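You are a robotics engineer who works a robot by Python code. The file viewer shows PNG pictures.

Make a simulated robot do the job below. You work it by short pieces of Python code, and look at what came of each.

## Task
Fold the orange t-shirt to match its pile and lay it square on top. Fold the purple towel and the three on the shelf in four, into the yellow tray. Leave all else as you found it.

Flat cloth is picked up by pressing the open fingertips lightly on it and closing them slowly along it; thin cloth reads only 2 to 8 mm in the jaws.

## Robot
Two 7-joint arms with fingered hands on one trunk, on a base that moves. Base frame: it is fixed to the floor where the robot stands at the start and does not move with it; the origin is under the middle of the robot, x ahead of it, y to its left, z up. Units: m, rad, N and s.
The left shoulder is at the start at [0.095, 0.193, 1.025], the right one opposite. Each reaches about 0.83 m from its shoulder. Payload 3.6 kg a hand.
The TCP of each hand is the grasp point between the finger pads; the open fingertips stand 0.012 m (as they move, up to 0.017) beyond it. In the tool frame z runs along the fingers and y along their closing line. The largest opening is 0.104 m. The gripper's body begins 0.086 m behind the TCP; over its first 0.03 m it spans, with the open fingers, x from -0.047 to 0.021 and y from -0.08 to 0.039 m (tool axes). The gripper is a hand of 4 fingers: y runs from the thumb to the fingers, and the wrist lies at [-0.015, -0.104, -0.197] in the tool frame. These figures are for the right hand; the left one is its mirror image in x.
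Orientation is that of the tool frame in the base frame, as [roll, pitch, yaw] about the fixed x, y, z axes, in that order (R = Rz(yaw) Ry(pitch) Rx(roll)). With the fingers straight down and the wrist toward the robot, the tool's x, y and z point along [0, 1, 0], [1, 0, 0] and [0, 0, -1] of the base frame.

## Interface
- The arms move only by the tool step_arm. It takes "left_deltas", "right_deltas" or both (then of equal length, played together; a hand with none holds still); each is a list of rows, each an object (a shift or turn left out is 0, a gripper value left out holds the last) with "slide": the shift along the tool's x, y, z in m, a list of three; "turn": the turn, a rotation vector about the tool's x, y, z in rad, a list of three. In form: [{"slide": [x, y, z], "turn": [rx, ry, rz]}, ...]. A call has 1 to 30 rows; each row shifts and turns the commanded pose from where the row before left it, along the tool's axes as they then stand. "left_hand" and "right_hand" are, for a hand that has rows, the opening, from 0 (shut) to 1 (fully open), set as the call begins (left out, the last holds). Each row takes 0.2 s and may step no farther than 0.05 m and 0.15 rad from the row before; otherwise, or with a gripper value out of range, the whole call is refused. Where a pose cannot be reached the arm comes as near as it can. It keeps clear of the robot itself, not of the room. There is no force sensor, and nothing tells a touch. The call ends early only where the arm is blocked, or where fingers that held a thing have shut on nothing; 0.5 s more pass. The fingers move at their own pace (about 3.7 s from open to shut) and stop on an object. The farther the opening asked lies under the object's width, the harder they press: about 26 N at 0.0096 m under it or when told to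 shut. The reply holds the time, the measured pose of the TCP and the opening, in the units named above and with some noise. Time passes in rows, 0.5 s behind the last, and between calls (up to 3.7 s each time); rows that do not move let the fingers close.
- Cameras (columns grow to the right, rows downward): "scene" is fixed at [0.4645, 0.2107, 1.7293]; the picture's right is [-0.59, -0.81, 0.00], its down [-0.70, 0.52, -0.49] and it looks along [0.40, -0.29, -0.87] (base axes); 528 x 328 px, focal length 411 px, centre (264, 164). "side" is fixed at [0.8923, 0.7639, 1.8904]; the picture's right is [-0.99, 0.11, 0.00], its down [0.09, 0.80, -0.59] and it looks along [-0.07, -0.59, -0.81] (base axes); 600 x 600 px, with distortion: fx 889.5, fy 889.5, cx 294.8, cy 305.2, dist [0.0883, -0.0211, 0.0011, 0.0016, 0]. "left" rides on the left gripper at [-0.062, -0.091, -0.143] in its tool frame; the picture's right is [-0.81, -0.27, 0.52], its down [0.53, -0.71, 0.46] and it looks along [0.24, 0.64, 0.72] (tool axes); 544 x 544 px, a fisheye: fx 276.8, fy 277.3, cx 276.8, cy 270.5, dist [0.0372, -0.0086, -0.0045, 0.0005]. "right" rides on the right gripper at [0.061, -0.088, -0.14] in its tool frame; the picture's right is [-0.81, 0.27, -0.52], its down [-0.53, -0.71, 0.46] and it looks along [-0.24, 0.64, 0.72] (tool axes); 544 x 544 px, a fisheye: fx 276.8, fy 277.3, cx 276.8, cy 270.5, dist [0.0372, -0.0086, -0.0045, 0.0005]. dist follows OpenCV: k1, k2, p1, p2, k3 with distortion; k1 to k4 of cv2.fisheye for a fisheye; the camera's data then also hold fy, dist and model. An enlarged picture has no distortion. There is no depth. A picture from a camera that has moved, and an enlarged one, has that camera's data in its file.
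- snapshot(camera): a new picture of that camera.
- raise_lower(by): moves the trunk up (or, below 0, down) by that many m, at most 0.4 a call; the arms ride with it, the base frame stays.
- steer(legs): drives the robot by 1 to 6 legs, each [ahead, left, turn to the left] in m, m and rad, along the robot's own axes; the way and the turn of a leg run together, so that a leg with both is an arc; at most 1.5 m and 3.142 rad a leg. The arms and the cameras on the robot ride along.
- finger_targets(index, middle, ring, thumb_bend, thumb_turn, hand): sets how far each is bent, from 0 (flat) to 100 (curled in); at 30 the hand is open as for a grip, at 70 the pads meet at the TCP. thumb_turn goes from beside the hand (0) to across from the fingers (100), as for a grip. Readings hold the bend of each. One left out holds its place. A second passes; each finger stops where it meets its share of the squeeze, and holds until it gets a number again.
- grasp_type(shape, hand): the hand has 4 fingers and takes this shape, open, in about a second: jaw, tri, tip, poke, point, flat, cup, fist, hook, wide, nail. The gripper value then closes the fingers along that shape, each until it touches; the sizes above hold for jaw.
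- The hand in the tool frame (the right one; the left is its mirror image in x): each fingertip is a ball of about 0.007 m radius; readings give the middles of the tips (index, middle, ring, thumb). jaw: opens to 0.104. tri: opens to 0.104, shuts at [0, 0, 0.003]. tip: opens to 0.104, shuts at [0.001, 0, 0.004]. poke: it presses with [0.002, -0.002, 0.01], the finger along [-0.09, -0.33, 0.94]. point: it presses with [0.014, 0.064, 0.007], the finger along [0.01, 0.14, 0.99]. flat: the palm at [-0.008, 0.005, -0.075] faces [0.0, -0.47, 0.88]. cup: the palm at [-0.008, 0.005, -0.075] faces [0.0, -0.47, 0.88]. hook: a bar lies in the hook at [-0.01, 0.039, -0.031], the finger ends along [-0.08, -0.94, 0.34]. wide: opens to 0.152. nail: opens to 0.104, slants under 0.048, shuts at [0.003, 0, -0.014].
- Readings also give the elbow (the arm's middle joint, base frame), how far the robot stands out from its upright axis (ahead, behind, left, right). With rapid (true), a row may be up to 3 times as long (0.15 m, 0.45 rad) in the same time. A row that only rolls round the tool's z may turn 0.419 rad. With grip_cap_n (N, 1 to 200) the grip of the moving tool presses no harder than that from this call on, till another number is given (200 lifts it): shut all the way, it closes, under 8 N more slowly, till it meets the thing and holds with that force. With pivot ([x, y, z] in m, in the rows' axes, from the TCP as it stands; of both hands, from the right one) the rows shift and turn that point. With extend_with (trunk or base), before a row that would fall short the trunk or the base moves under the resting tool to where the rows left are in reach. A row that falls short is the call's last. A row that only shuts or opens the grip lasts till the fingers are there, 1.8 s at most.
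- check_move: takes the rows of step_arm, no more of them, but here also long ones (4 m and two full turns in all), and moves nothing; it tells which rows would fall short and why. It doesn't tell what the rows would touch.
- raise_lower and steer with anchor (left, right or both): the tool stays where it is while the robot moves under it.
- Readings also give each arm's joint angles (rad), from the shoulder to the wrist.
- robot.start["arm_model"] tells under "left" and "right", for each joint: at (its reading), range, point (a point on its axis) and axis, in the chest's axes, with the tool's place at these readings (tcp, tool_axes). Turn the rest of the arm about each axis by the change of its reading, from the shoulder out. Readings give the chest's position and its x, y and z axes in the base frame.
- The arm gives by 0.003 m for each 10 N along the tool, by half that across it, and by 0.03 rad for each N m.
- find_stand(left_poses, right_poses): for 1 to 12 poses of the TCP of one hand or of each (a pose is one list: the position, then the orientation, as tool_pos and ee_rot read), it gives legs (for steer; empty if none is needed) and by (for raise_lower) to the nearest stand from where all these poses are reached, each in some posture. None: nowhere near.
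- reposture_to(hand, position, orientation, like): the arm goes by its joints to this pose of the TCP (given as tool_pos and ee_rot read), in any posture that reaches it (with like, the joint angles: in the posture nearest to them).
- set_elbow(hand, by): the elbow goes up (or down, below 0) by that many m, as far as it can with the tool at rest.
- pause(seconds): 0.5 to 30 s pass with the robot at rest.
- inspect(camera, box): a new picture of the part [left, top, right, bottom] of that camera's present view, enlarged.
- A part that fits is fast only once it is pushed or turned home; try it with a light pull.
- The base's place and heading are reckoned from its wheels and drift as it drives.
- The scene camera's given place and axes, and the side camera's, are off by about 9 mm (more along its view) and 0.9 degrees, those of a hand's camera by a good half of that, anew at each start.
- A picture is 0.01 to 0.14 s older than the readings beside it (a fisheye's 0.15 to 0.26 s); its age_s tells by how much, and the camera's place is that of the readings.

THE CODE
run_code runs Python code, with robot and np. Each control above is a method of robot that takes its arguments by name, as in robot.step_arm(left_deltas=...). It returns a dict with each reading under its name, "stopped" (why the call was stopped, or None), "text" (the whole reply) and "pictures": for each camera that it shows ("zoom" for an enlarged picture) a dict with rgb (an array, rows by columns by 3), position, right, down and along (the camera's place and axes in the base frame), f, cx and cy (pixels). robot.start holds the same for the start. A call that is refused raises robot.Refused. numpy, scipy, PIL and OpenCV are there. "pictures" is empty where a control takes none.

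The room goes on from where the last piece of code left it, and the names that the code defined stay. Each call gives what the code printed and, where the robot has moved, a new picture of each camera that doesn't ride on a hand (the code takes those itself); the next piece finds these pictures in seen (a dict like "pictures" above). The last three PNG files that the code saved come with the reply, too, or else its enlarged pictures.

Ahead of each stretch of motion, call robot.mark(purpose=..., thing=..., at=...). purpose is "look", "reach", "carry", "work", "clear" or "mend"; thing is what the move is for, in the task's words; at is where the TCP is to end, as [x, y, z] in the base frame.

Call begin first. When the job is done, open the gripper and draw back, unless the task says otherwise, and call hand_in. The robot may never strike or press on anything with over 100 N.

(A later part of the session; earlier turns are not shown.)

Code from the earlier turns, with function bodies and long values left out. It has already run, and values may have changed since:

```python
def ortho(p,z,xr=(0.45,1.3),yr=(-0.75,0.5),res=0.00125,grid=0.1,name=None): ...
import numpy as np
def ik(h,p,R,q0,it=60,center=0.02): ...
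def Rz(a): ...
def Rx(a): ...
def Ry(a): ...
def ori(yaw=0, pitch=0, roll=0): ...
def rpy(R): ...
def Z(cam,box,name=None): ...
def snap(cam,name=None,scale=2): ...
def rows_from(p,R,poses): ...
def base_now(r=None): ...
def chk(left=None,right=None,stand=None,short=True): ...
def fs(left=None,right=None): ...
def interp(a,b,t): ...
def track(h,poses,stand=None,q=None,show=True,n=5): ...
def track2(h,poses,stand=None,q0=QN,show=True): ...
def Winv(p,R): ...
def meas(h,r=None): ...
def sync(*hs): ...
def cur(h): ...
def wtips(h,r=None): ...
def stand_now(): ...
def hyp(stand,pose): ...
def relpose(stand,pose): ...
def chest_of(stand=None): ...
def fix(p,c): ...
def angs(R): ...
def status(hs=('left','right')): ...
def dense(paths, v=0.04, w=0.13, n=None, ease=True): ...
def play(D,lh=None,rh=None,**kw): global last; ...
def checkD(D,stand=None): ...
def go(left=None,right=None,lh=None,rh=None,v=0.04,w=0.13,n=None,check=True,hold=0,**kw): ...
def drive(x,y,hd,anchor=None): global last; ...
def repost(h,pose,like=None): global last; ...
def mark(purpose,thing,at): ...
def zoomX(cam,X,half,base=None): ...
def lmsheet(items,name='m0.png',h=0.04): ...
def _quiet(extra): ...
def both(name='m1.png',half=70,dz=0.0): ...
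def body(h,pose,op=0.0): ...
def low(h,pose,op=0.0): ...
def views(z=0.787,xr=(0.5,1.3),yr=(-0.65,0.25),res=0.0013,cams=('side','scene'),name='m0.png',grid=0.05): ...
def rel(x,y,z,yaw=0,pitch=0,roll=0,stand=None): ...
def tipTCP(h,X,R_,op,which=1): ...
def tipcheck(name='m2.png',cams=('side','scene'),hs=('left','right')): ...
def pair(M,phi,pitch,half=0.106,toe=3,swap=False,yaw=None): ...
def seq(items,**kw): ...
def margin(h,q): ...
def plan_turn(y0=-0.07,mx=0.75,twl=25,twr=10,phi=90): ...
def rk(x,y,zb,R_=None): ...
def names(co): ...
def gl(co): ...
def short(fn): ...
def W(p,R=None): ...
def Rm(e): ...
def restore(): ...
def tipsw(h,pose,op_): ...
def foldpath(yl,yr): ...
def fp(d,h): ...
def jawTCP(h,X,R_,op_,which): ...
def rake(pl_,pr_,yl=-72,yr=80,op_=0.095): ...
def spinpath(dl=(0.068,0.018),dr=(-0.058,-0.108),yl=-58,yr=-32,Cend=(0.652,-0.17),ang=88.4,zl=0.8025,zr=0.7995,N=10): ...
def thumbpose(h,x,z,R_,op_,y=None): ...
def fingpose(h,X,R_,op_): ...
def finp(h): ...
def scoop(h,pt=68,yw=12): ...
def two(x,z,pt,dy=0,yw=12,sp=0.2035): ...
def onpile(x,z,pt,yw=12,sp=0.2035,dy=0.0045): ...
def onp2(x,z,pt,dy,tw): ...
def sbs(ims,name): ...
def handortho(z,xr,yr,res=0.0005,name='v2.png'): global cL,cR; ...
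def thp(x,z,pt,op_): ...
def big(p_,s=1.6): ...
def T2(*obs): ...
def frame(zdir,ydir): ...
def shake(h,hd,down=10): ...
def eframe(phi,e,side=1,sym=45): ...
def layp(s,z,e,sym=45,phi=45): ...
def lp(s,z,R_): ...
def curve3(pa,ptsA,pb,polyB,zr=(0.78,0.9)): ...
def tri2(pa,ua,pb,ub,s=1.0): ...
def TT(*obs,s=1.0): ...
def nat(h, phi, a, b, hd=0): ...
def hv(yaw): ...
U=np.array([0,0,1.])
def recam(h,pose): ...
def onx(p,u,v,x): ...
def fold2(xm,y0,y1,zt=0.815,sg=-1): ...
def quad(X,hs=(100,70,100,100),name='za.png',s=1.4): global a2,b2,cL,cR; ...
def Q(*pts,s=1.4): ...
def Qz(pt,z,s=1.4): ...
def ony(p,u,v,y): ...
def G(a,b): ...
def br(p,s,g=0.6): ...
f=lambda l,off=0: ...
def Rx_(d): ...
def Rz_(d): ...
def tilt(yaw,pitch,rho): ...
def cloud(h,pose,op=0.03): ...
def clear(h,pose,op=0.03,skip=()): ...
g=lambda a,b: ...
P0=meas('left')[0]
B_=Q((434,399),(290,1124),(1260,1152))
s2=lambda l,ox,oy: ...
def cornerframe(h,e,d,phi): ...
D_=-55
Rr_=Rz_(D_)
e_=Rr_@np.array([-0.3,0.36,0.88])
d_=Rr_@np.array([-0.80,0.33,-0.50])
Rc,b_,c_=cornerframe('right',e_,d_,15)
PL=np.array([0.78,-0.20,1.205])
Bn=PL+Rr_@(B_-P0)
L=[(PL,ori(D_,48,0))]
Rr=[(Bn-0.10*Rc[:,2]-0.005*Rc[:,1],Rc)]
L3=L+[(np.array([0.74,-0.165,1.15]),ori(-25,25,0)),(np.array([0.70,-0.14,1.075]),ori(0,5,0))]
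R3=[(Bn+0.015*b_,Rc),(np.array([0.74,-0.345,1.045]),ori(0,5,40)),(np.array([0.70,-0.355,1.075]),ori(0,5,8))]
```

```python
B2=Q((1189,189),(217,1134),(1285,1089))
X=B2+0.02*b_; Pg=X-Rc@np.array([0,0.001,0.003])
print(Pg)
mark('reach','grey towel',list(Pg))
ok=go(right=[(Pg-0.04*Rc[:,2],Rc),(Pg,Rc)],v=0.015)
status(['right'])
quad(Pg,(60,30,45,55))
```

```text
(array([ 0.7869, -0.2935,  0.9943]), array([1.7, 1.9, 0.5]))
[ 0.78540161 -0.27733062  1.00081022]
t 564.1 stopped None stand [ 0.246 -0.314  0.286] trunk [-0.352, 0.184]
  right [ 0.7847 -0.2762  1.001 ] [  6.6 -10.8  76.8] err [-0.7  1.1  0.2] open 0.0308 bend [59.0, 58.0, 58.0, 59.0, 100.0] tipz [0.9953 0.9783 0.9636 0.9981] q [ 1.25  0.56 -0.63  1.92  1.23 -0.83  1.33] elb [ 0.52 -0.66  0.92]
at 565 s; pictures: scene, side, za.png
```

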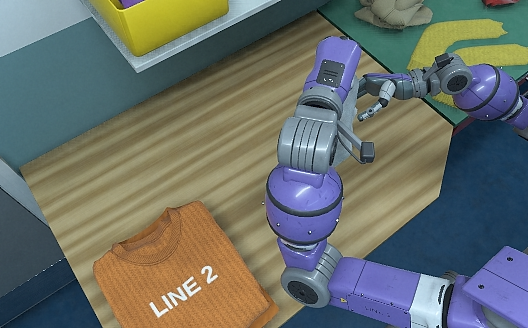

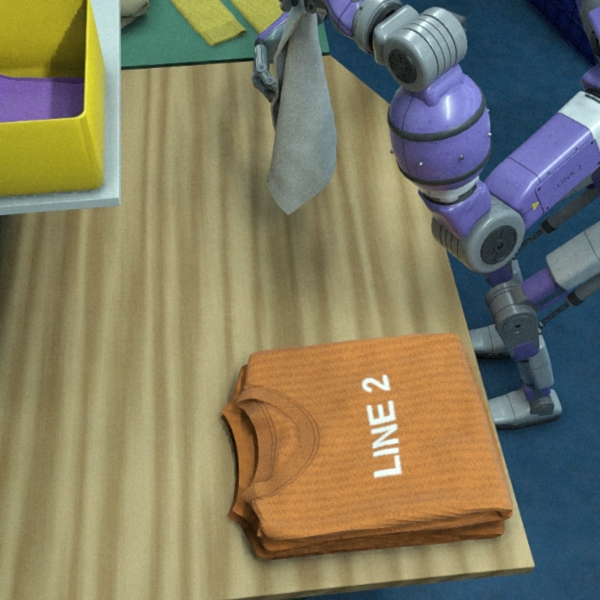

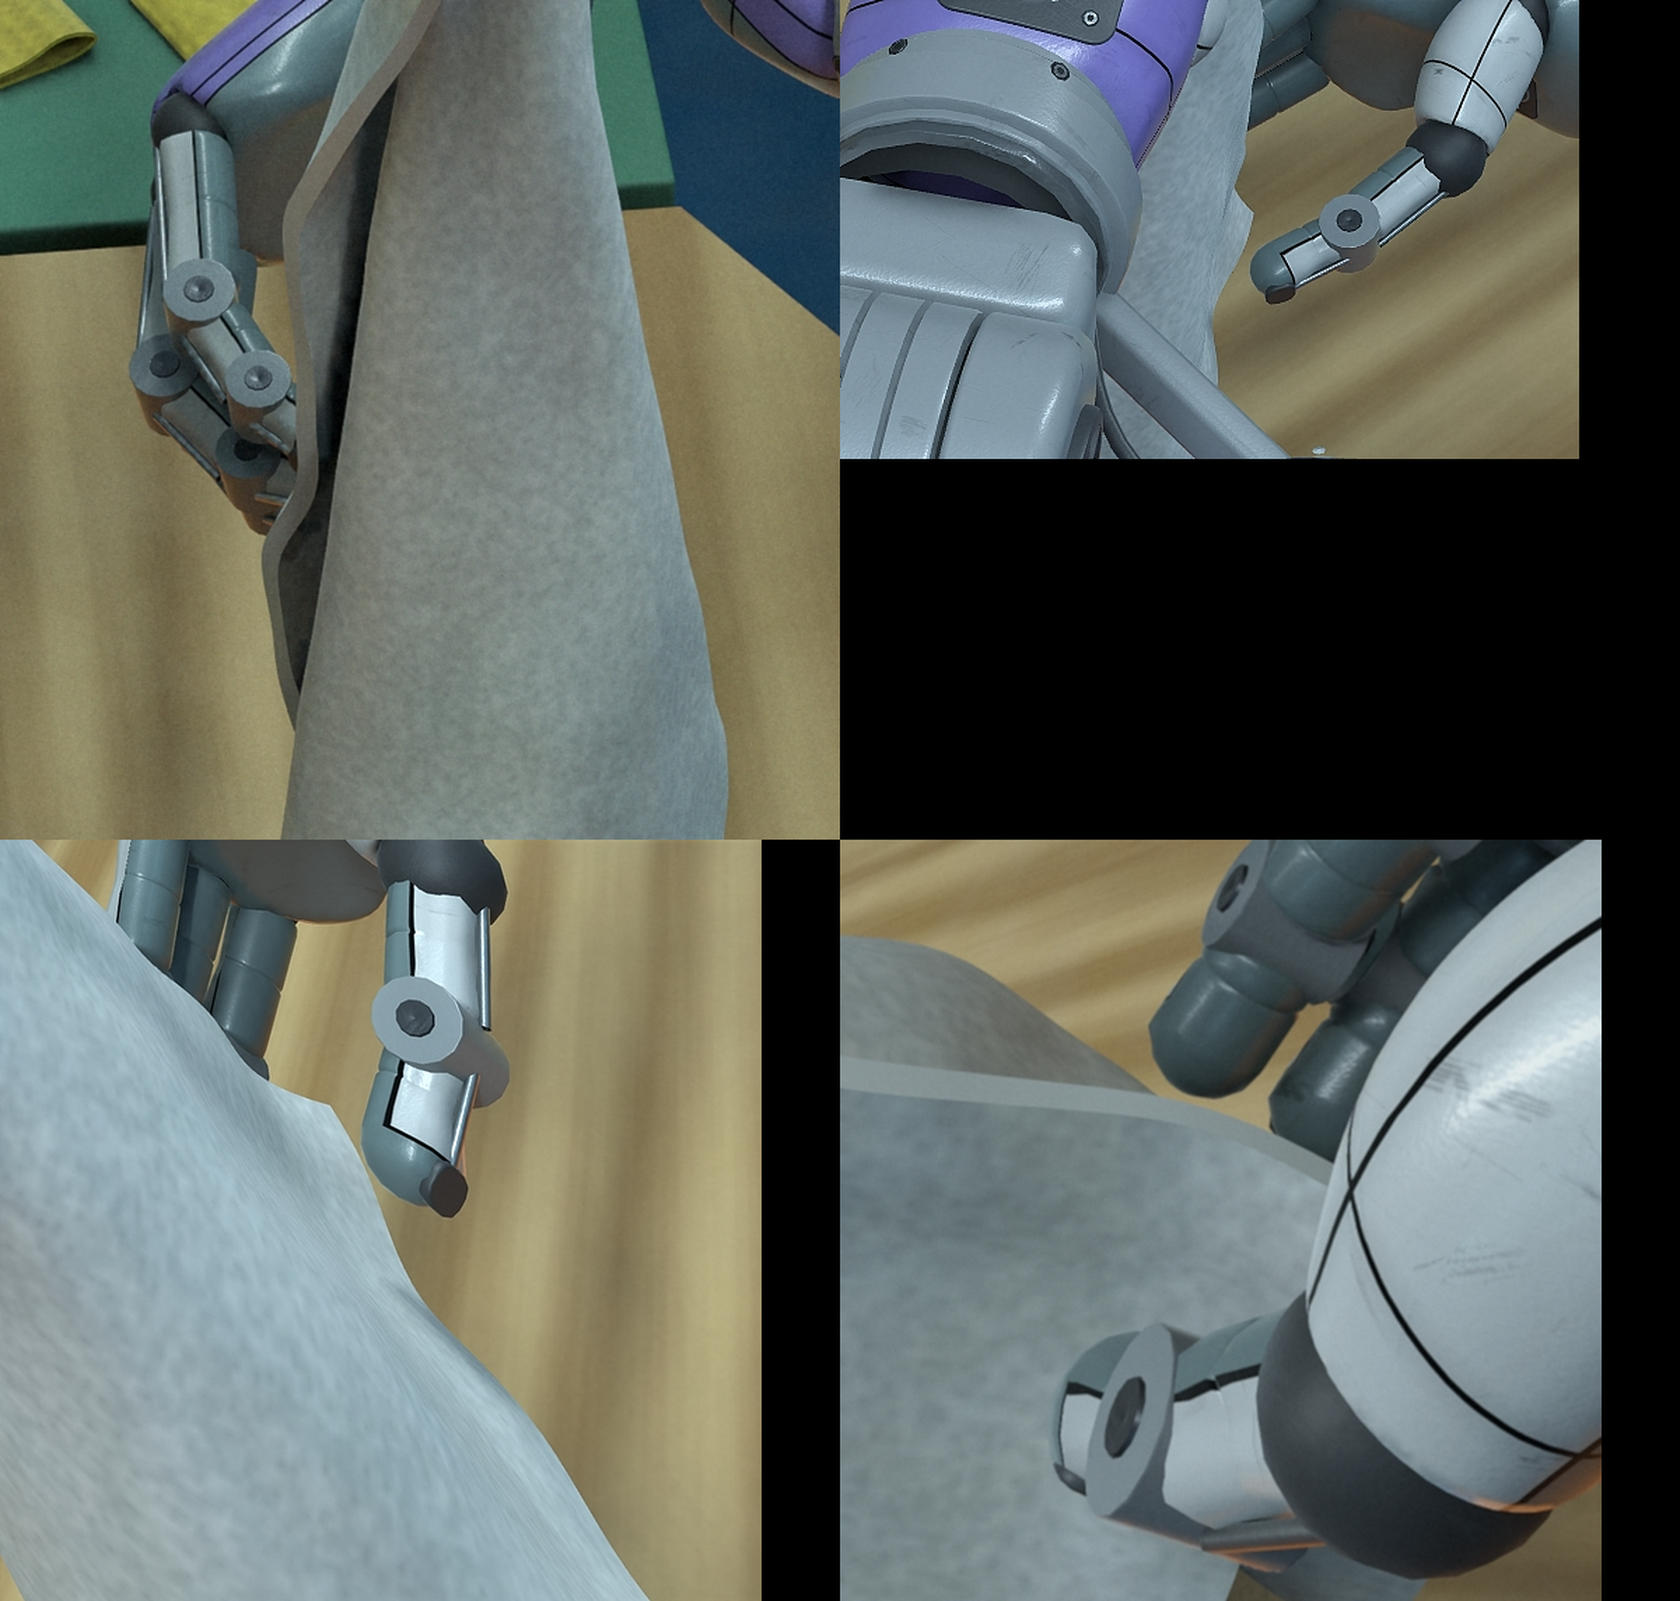

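```python
ok=go(right=[(Pg,Rc)],rh=0.0,n=5,hold=2)
status()
print('dist',np.linalg.norm(meas('left')[0]-meas('right')[0]))
yc=-0.314
L3=[(np.array([0.745,-0.20,1.16]),ori(-30,28,0)),(np.array([0.70,yc+0.107,1.08]),ori(0,5,5))]
R3=[(np.array([0.745,-0.355,1.02]),ori(3,-2,45)),(np.array([0.70,yc-0.107,1.08]),ori(0,5,10))]
print(np.linalg.norm(L3[0][0]-R3[0][0]))
mark('work','grey towel',list(R3[-1][0]))
ok=go(left=L3,right=R3,v=0.025,w=0.11,hold=3)
status()
cL=snap('left','l.png'); cR=snap('right','r.png')
```

```text
t 571.9 stopped None stand [ 0.246 -0.314  0.286] trunk [-0.352, 0.184]
  left [ 0.7801 -0.1995  1.2034] [-54.4  48.   -0.1] err [ 0.1  0.5 -1.6] open 0.0 bend [68.0, 71.0, 72.0, 71.0, 100.0] tipz [1.1967 1.1948 1.1966 1.1879] q [ 1.52  0.48  0.01  1.95  1.39 -1.38 -0.11] elb [0.57 0.02 0.99]
  right [ 0.7846 -0.2764  1.0009] [  6.6 -10.8  76.7] err [-0.8  0.9  0.1] open 0.0 bend [66.0, 71.0, 72.0, 70.0, 100.0] tipz [0.9983 0.981  0.9681 0.995 ] q [ 1.25  0.56 -0.63  1.92  1.23 -0.83  1.33] elb [ 0.52 -0.66  0.92]
dist 0.21665666387166596
0.20886598574205414
t 575.5 stopped None stand [ 0.246 -0.314  0.286] trunk [-0.352, 0.184]
  left [ 0.7    -0.2075  1.079 ] [0.3 5.1 4.8] err [ 0.  -0.5 -1. ] open 0.0 bend [69.0, 71.0, 72.0, 70.0, 100.0] tipz [1.067  1.0684 1.0746 1.067 ] q [ 2.16  0.68 -1.03  2.28  1.17 -2.    1.32] elb [0.58 0.05 1.14]
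  right [ 0.6992 -0.4208  1.0793] [ 0.4  4.9 10.3] err [-0.8  0.2 -0.7] open 0.0 bend [66.0, 71.0, 72.0, 70.0, 100.0] tipz [1.0698 1.0659 1.0676 1.0679] q [ 2.    0.8  -0.85  2.33  1.21 -1.82  1.35] elb [ 0.56 -0.72  1.11]
at 576 s; pictures: scene, side, l.png, r.png
```

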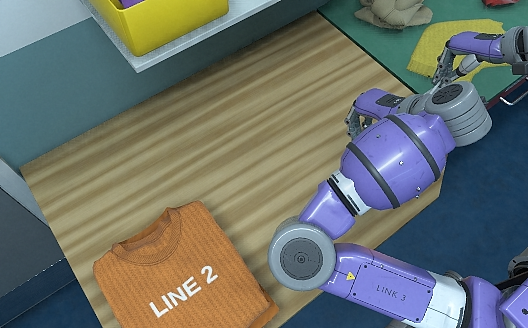

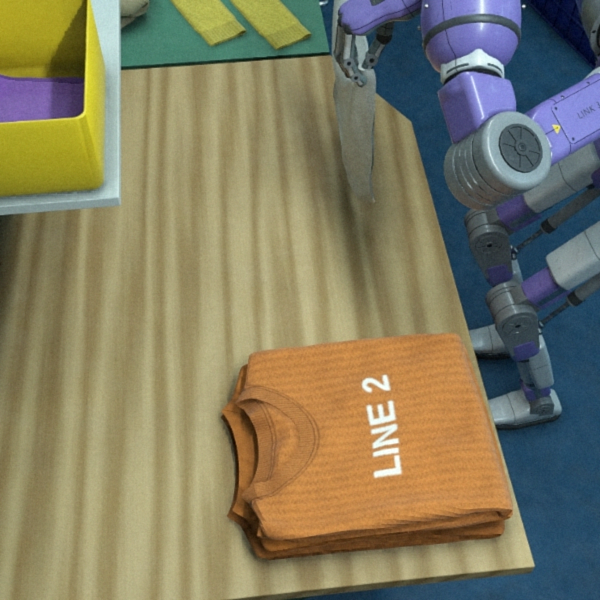

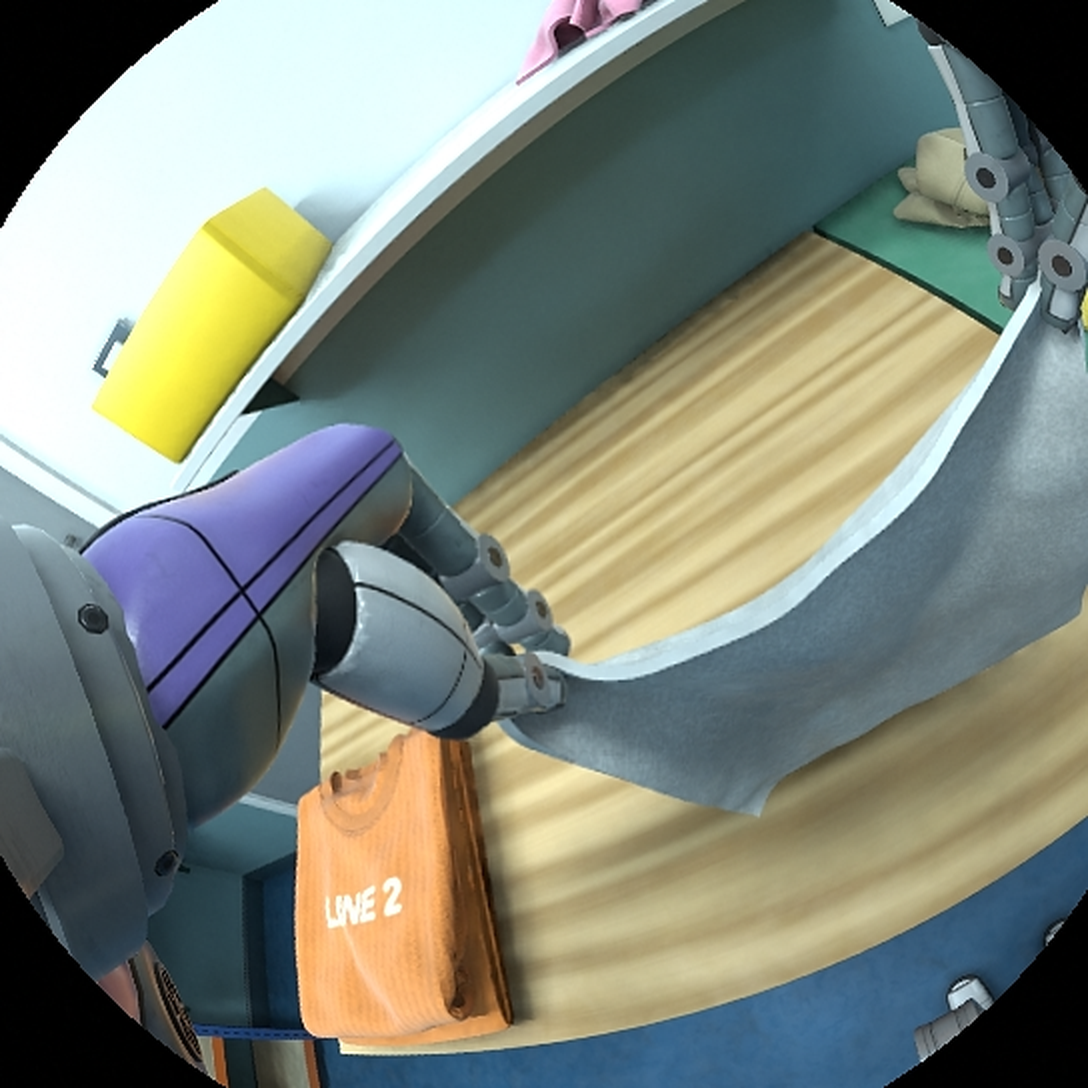

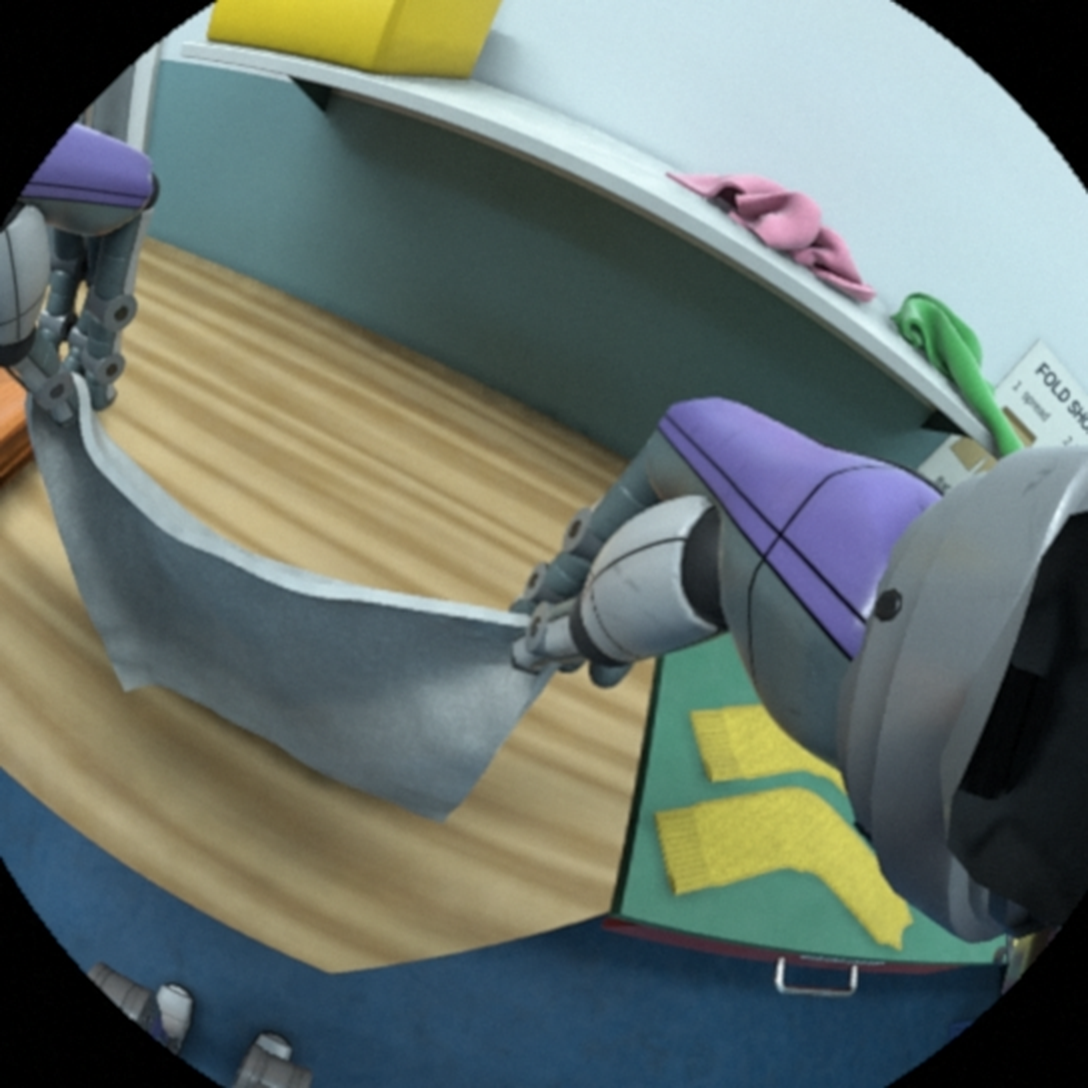

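```python
yc=-0.25; hw=0.111
def dragpath(yc,hw,rl,rr,xe=0.79):
    w=[(0.524,0.99,3),(0.60,0.95,-5),(0.70,0.90,-10),(xe,0.885,-10)]
    return [(np.array([x,yc+hw,z]),ori(0,p,rl)) for x,z,p in w],[(np.array([x,yc-hw,z]),ori(0,p,rr)) for x,z,p in w]
L,Rr=dragpath(yc,hw,3,10)
r=chk(L,Rr,stand=(0.09,-0.25,0)); print(r)
if r.startswith('every'):
    mark('work','grey towel',list(L[-1][0]))
    drive(0.09,-0.25,0)
    ok=go(left=L,right=Rr,v=0.025)
status()
hL=snap('left','l.png')
views(0.785,(0.5,0.9),(-0.45,-0.05),0.0005)
```

```text
every row is in reach
t 585.5 stopped None stand [ 0.095 -0.254  0.   ] trunk [-0.352, 0.184]
  left [ 0.7899 -0.1389  0.8851] [ 0.2 -9.8  3.1] err [-0.1  0.1  0.1] open 0.0 bend [69.0, 71.0, 72.0, 70.0, 100.0] tipz [0.8724 0.8736 0.8799 0.8755] q [ 2.03  0.35 -1.45  1.01  1.12 -1.25  0.68] elb [0.47 0.02 1.09]
  right [ 0.7906 -0.3617  0.8845] [ -0.1 -10.2   9.9] err [ 0.6 -0.7 -0.5] open 0.0 bend [66.0, 71.0, 72.0, 70.0, 100.0] tipz [0.8734 0.8713 0.873  0.8742] q [ 1.86  0.38 -1.1   1.03  1.03 -1.27  0.64] elb [ 0.46 -0.54  1.05]
at 587 s; pictures: scene, side, l.png, m0.png
```

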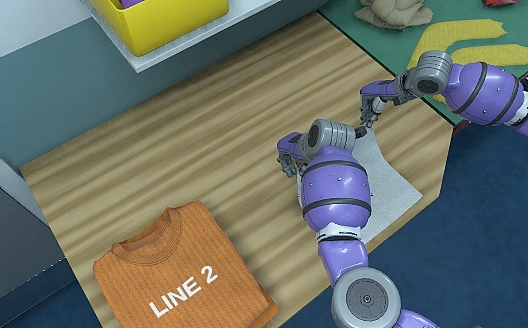

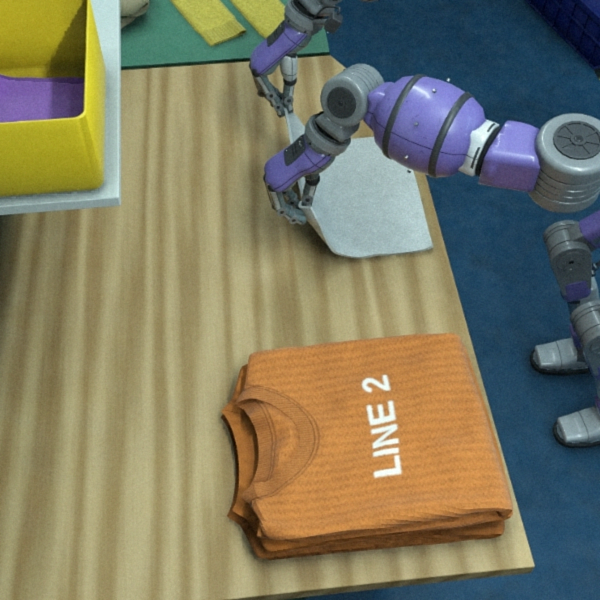

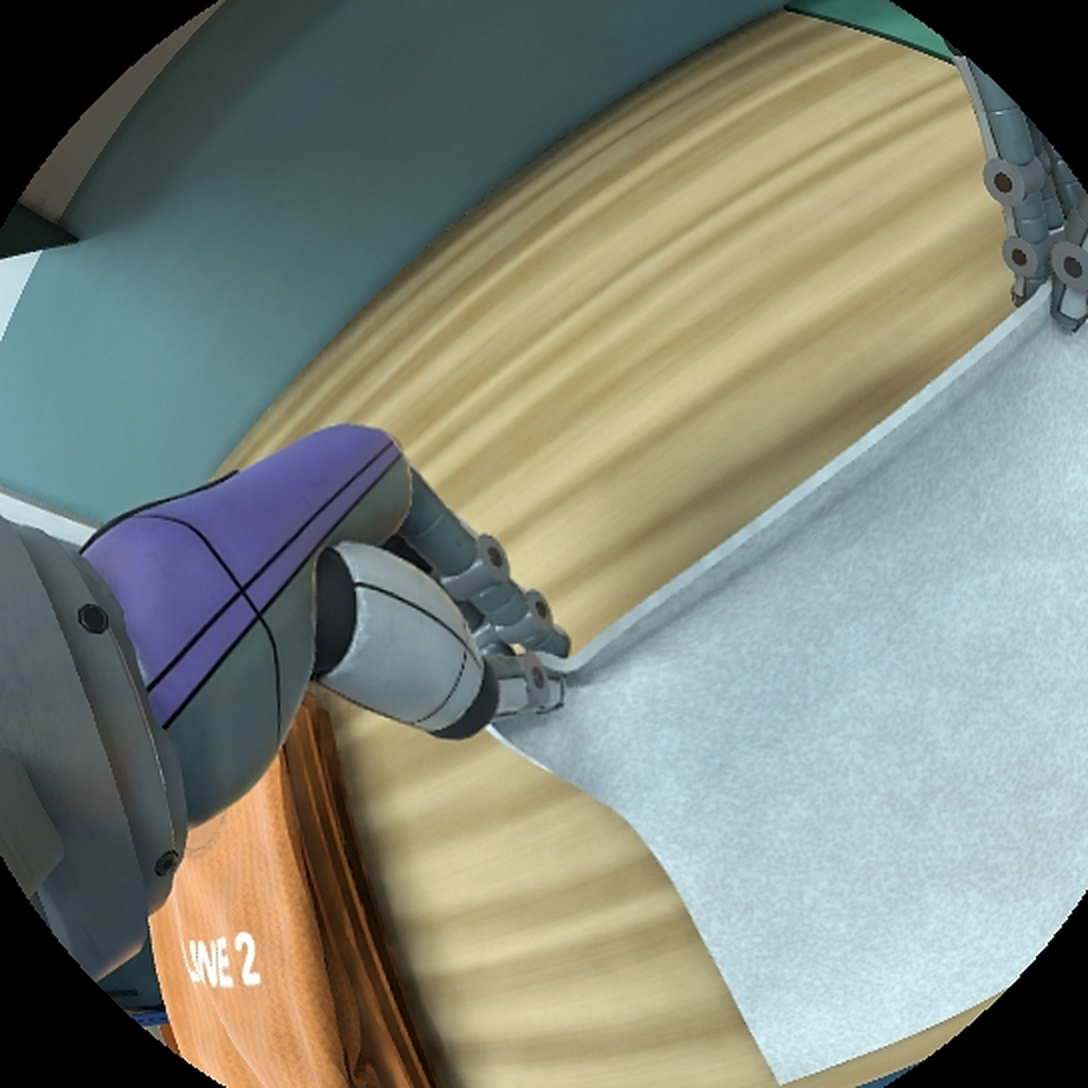

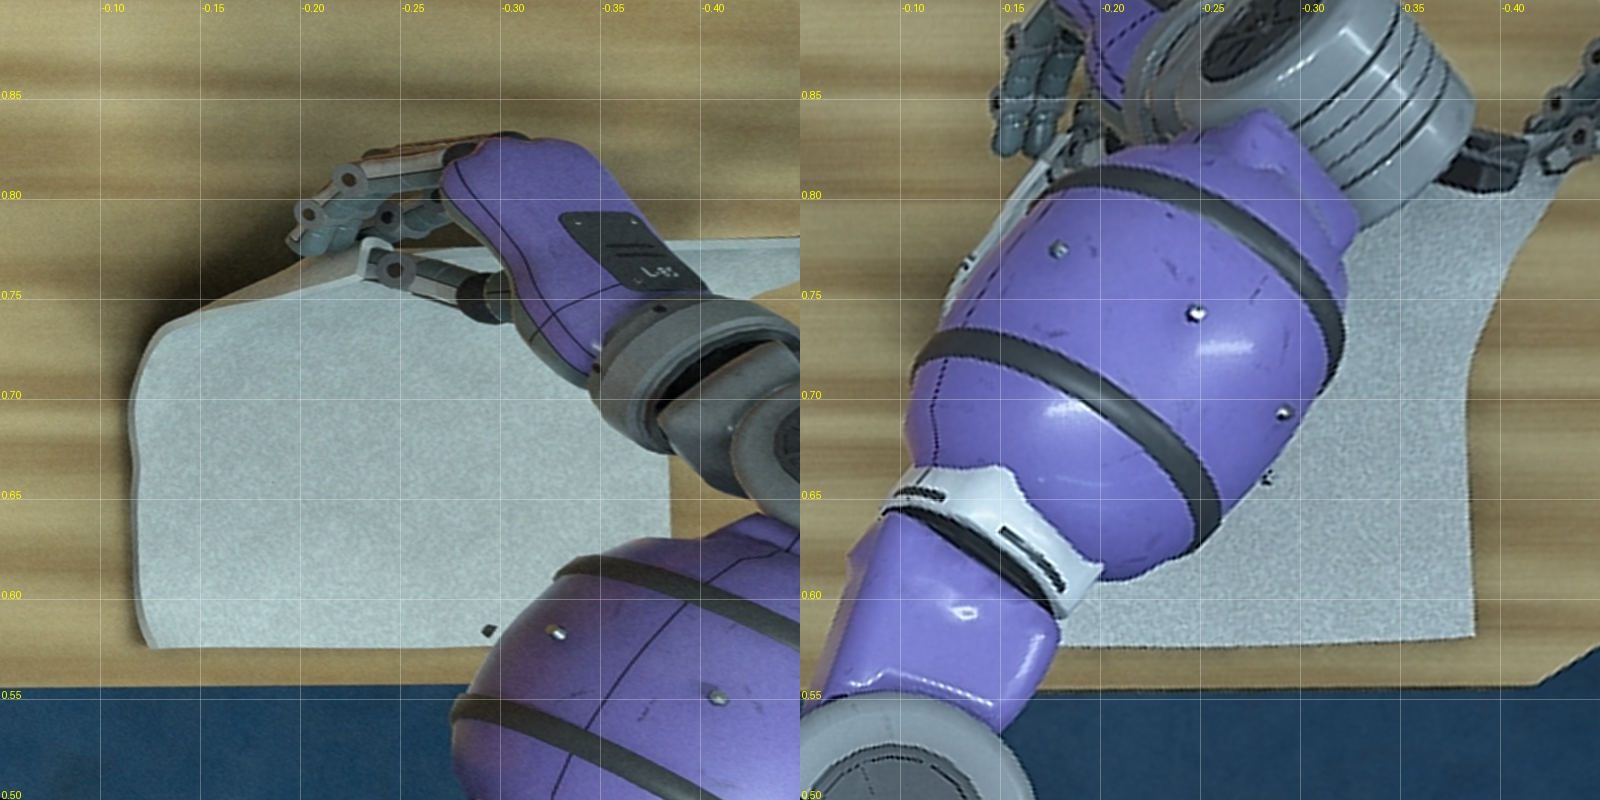

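```python
yl,yr=yc+hw,yc-hw
wp=[(0.755,0.89,10,10),(0.70,0.888,30,23),(0.652,0.868,55,40),(0.617,0.838,75,50)]
L=[(np.array([x-0.003,yl,z]),nat('left',-8,a,b)) for x,z,a,b in wp]
Rr=[(np.array([x+0.003,yr,z]),nat('right',10,a,b)) for x,z,a,b in wp]
fin=([(np.array([0.592,yl,0.807]),ori(8,32,0))],[(np.array([0.60,yr,0.807]),ori(10,32,0))])
print(chk(L+fin[0],Rr+fin[1]))
mark('work','grey towel',list(L[-1][0]))
ok=go(left=L,right=Rr,v=0.02)
status()
views(0.785,(0.5,0.8),(-0.45,-0.05),0.0005)
quad(np.array([0.62,-0.25,0.81]),(110,60,120,120))
```

```text
every row is in reach
t 593.1 stopped None stand [ 0.095 -0.254  0.   ] trunk [-0.352, 0.184]
  left [ 0.614  -0.1388  0.8379] [ 6.8 25.2  2.2] err [ 0.   0.2 -0.1] open 0.0 bend [69.0, 71.0, 72.0, 71.0, 100.0] tipz [0.8278 0.8279 0.8321 0.8247] q [ 1.76  0.75 -1.74  2.24  0.03 -1.61  1.72] elb [0.4  0.13 1.03]
  right [ 0.6203 -0.3619  0.8377] [ 8.3 24.9  2.9] err [ 0.3 -0.9 -0.3] open 0.0 bend [65.0, 71.0, 72.0, 70.0, 100.0] tipz [0.8296 0.8263 0.8296 0.8249] q [ 1.34  0.91 -1.23  2.24  0.02 -1.14  1.32] elb [ 0.33 -0.68  0.98]
at 595 s; pictures: scene, side, m0.png, za.png
```

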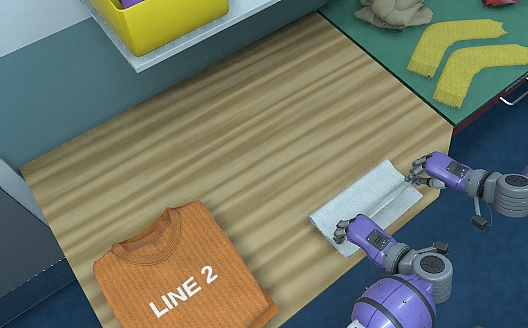

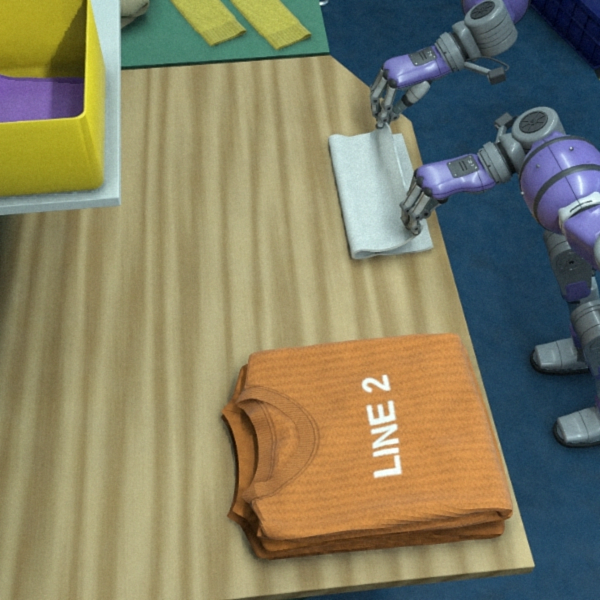

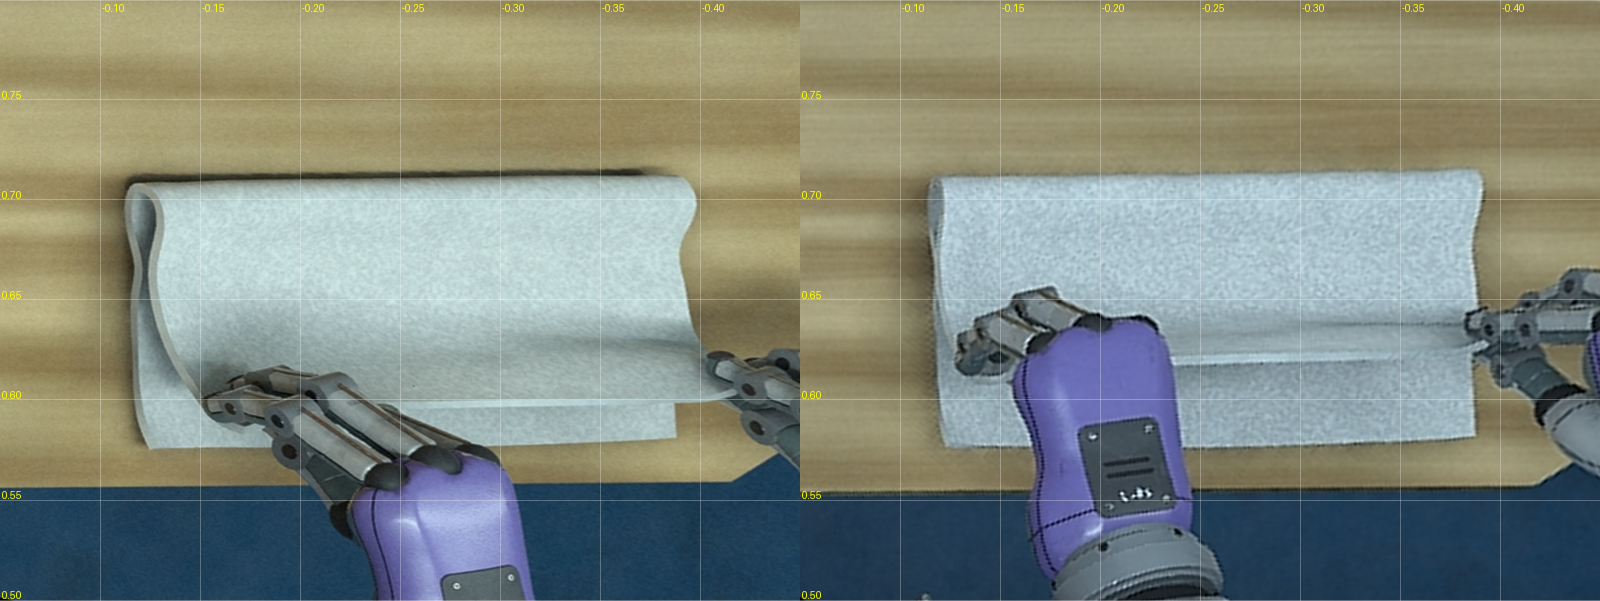

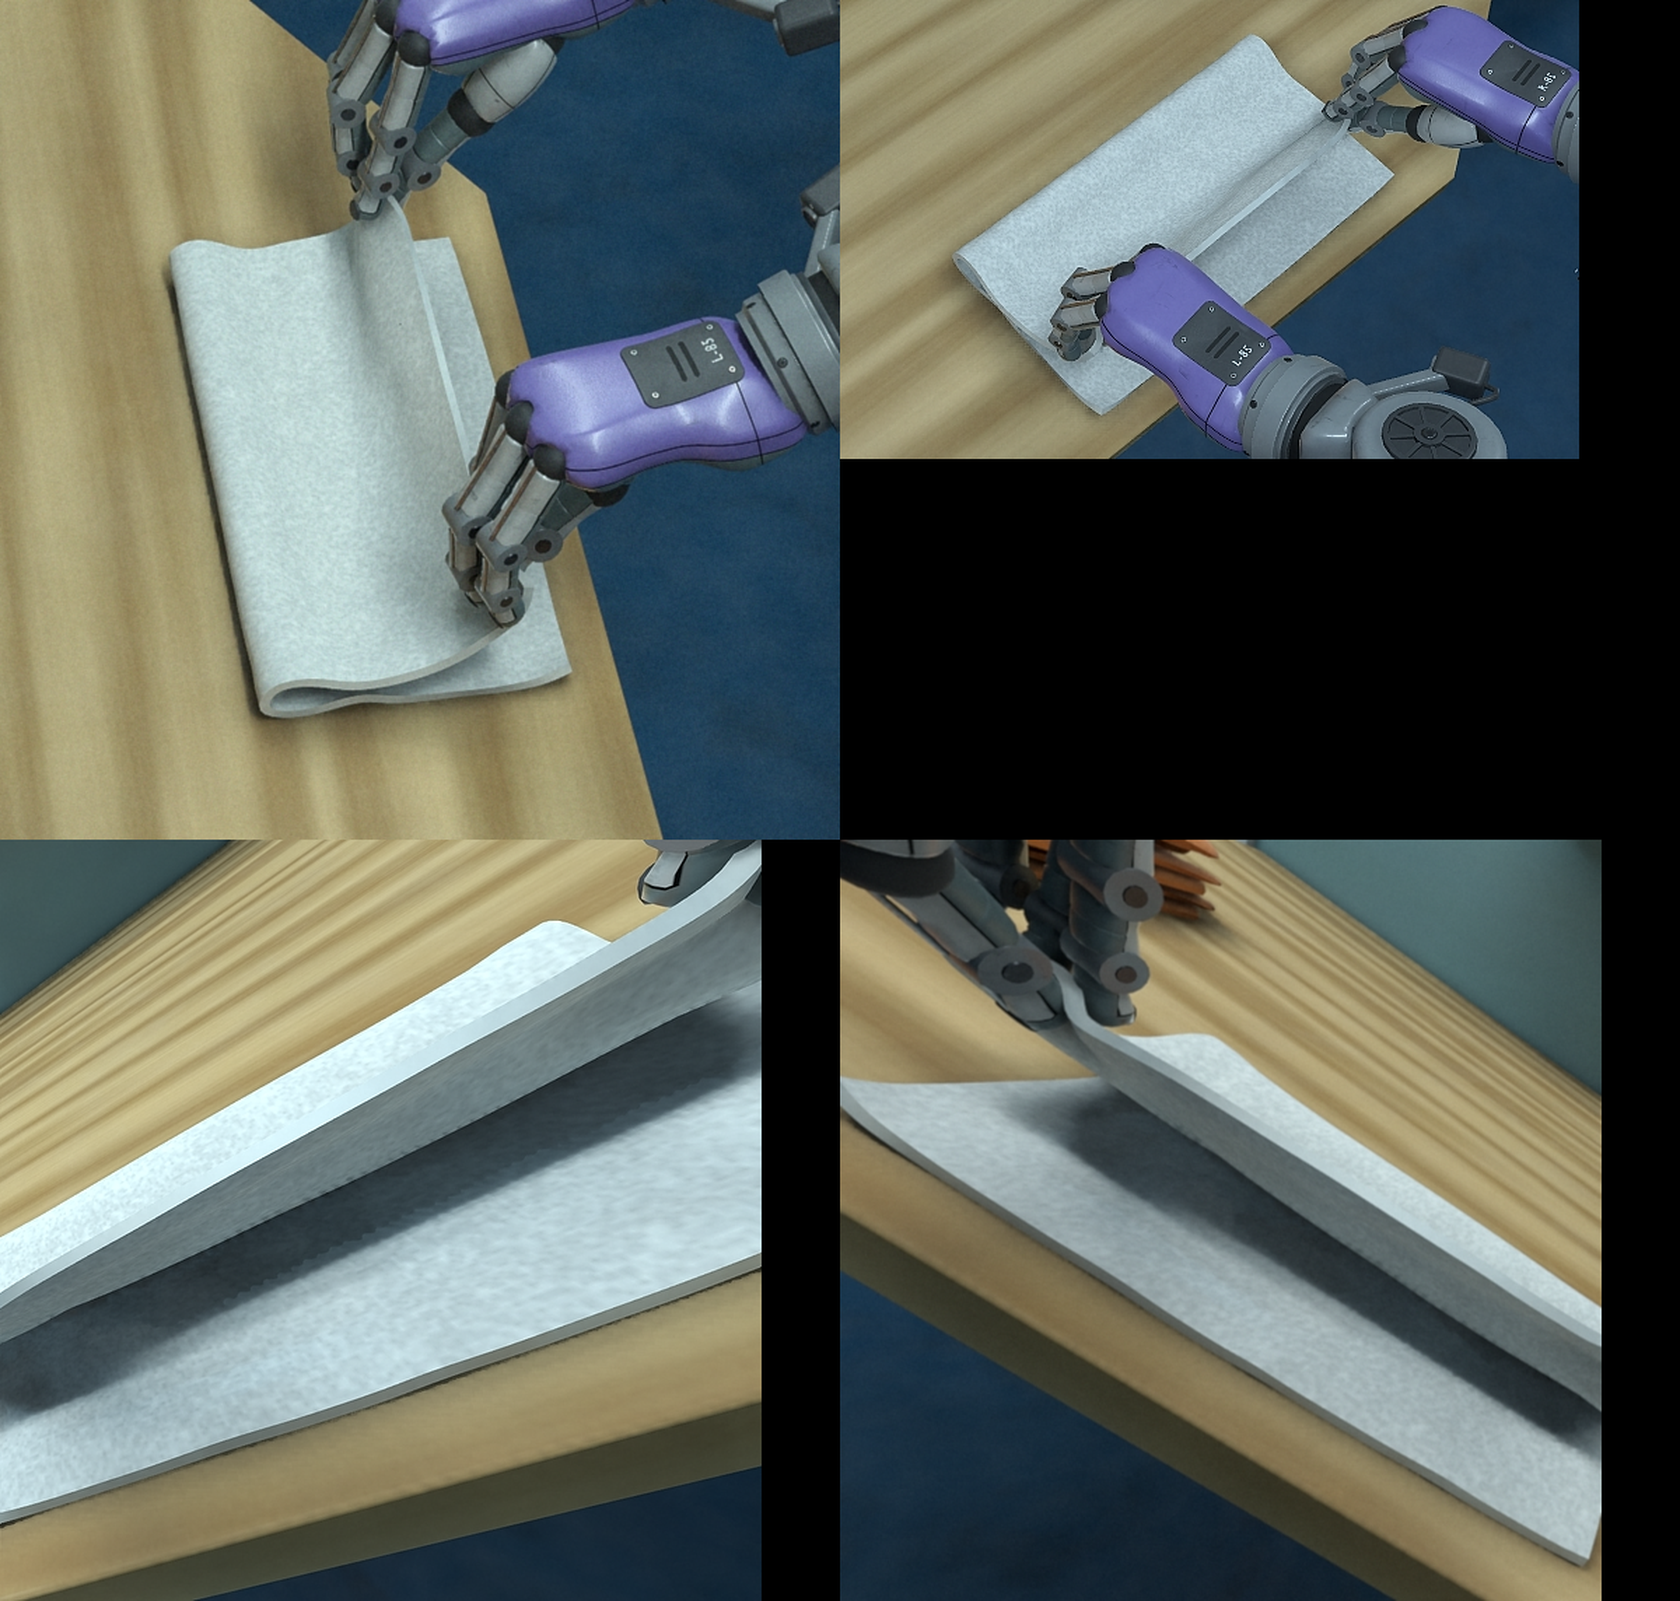

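```python
pl=np.array([0.593,yl,0.806]);pr=np.array([0.598,yr,0.806])
mark('work','grey towel',list(pl))
ok=go(left=[(pl,ori(8,32,0))],right=[(pr,ori(10,32,0))],v=0.012)
mark('clear','grey towel',list(pl+[-0.02,0,0.035]))
ok=go(left=[(pl-0.004*hv(8)+0.008*U,ori(8,30,0))],right=[(pr-0.004*hv(10)+0.008*U,ori(10,30,0))],lh=0.33,rh=0.33,n=5)
xm=0.645; ym=-0.252
L=[(pl+[-0.018,0,0.035],ori(0,26,0)),(np.array([0.60,-0.19,0.865]),ori(-45,12,0)),(np.array([xm,ym,0.85]),ori(-90,0,0))]
Rr=[(pr+[-0.018,0,0.035],ori(10,26,0)),(np.array([0.59,-0.45,0.88]),ori(20,20,0)),(np.array([0.62,-0.50,0.90]),ori(35,15,0))]
mark('reach','grey towel',list(L[-1][0]))
ok=go(left=L,right=Rr,lh=0.48,v=0.04)
status()
views(0.789,(0.5,0.8),(-0.45,-0.05),0.0005)
cL=snap('left'); ortho(cL,0.789,(0.5,0.8),(-0.45,-0.05),0.0005,0.05,name='o.png')
```

```text
t 601.4 stopped None stand [ 0.095 -0.254  0.   ] trunk [-0.352, 0.184]
  left [ 0.6449 -0.2515  0.8493] [-90.1  -0.2  -0.1] err [-0.1  0.5 -0.7] open 0.0486 bend [51.0, 51.0, 51.0, 53.0, 100.0] tipz [0.8382 0.8388 0.8427 0.8396] q [ 2.13  0.47 -1.82  1.38  2.13 -0.87 -0.92] elb [0.46 0.05 1.11]
  right [ 0.6204 -0.5004  0.9008] [35.1 15.1 -0.1] err [ 0.4 -0.4  0.8] open 0.0358 bend [57.0, 57.0, 57.0, 56.0, 100.0] tipz [0.8955 0.8976 0.9007 0.8844] q [ 1.67  1.37 -1.25  2.02  1.39 -0.59  0.05] elb [ 0.26 -0.75  1.09]
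at 601 s; pictures: scene, side, m0.png, o.png
```

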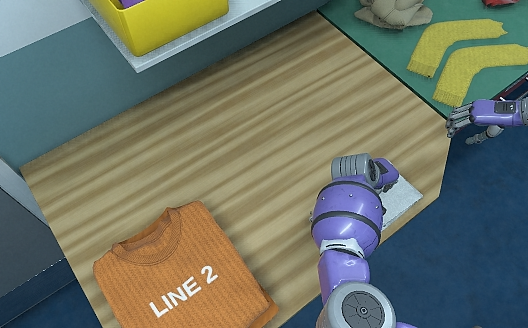

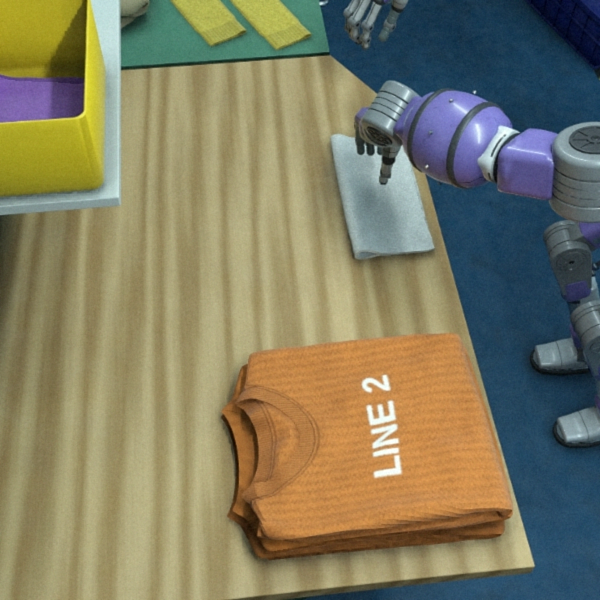

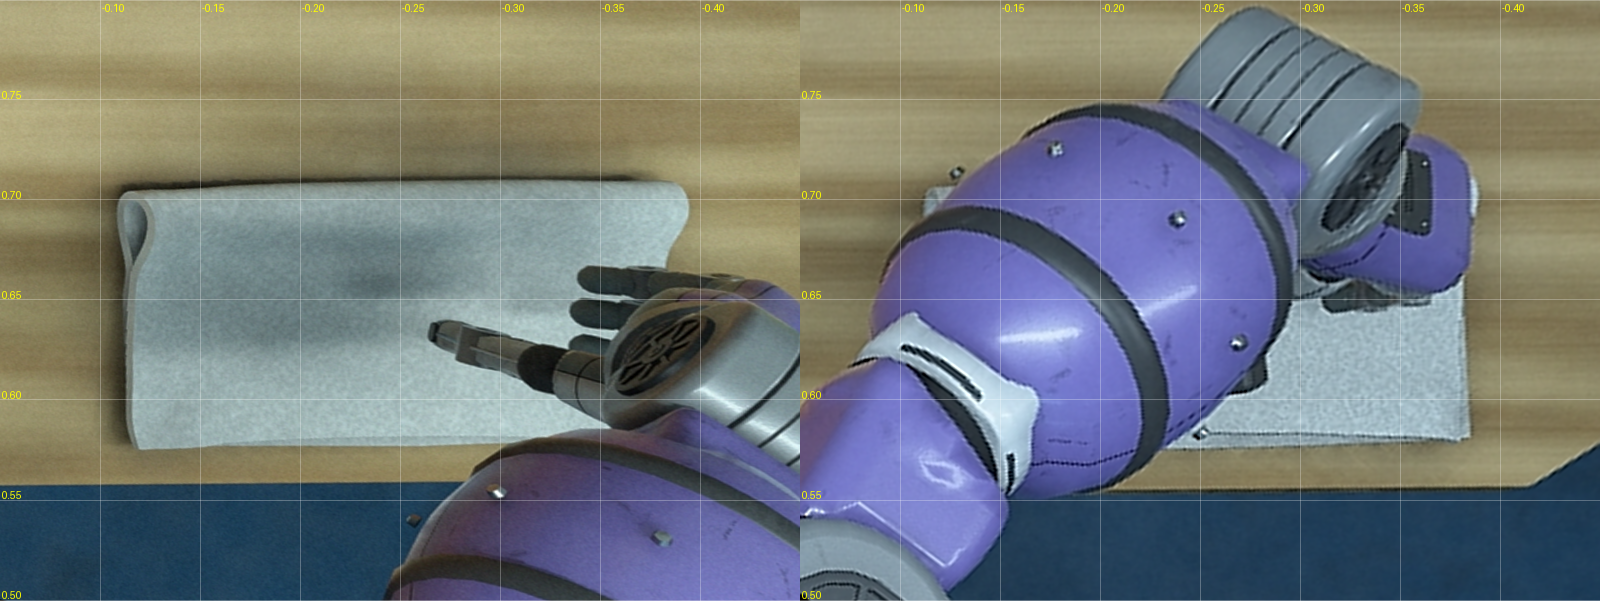

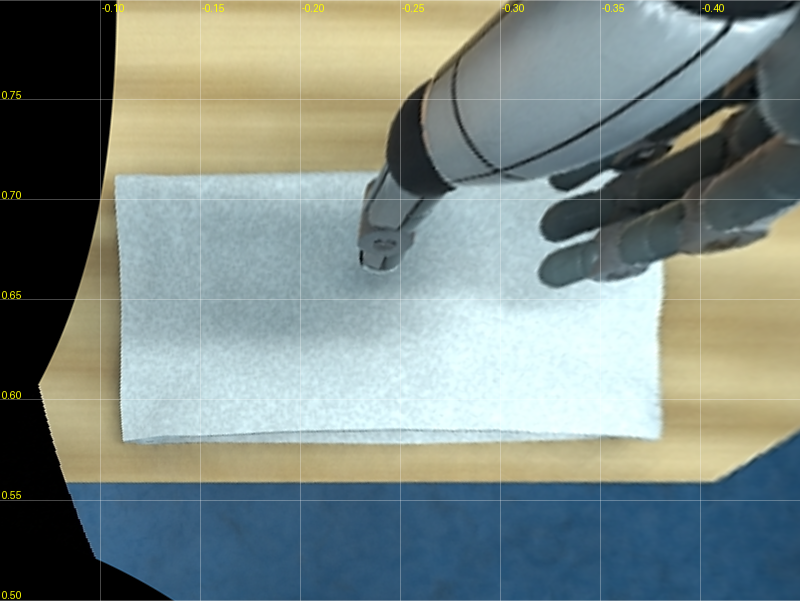

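```python
P=np.array([0.643,-0.246,0.7968]); Rp=ori(-89.5,1,0)
mark('reach','grey towel',list(P))
ok=go(left=[(P,Rp)],v=0.015)
status(['left'])
ok=go(left=[(P,Rp)],lh=0.0,n=9,hold=2)
status(['left'])
mark('work','grey towel',[0.643,-0.246,0.835])
ok=go(left=[(P+[0,0,0.04],Rp)],v=0.012)
status(['left'])
quad(P+[0,0,0.02],(100,60,150,90))
```

```text
t 602.7 stopped None stand [ 0.095 -0.254  0.   ] trunk [-0.352, 0.184]
  left [ 0.6431 -0.2458  0.7976] [-89.5   0.8   0.2] err [0.1 0.2 0.8] open 0.0488 bend [51.0, 51.0, 51.0, 53.0, 100.0] tipz [0.787  0.7877 0.7917 0.7874] q [ 2.02  0.47 -1.84  1.34  2.13 -0.79 -1.  ] elb [0.46 0.05 1.08]
t 607.5 stopped None stand [ 0.095 -0.254  0.   ] trunk [-0.352, 0.184]
  left [ 0.6432 -0.2459  0.7984] [-89.5   0.8   0.3] err [0.2 0.1 1.6] open 0.0 bend [68.0, 71.0, 72.0, 69.0, 100.0] tipz [0.7871 0.7875 0.7915 0.7863] q [ 2.02  0.47 -1.84  1.34  2.13 -0.79 -0.99] elb [0.46 0.05 1.08]
t 608.9 stopped None stand [ 0.095 -0.254  0.   ] trunk [-0.352, 0.184]
  left [ 0.6436 -0.2451  0.8361] [-89.5   0.8   0.2] err [ 0.6  0.9 -0.7] open 0.0 bend [68.0, 71.0, 72.0, 69.0, 100.0] tipz [0.8248 0.8257 0.8292 0.8246] q [ 2.09  0.5  -1.81  1.39  2.12 -0.84 -0.93] elb [0.46 0.06 1.1 ]
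at 610 s; pictures: scene, side, za.png
```

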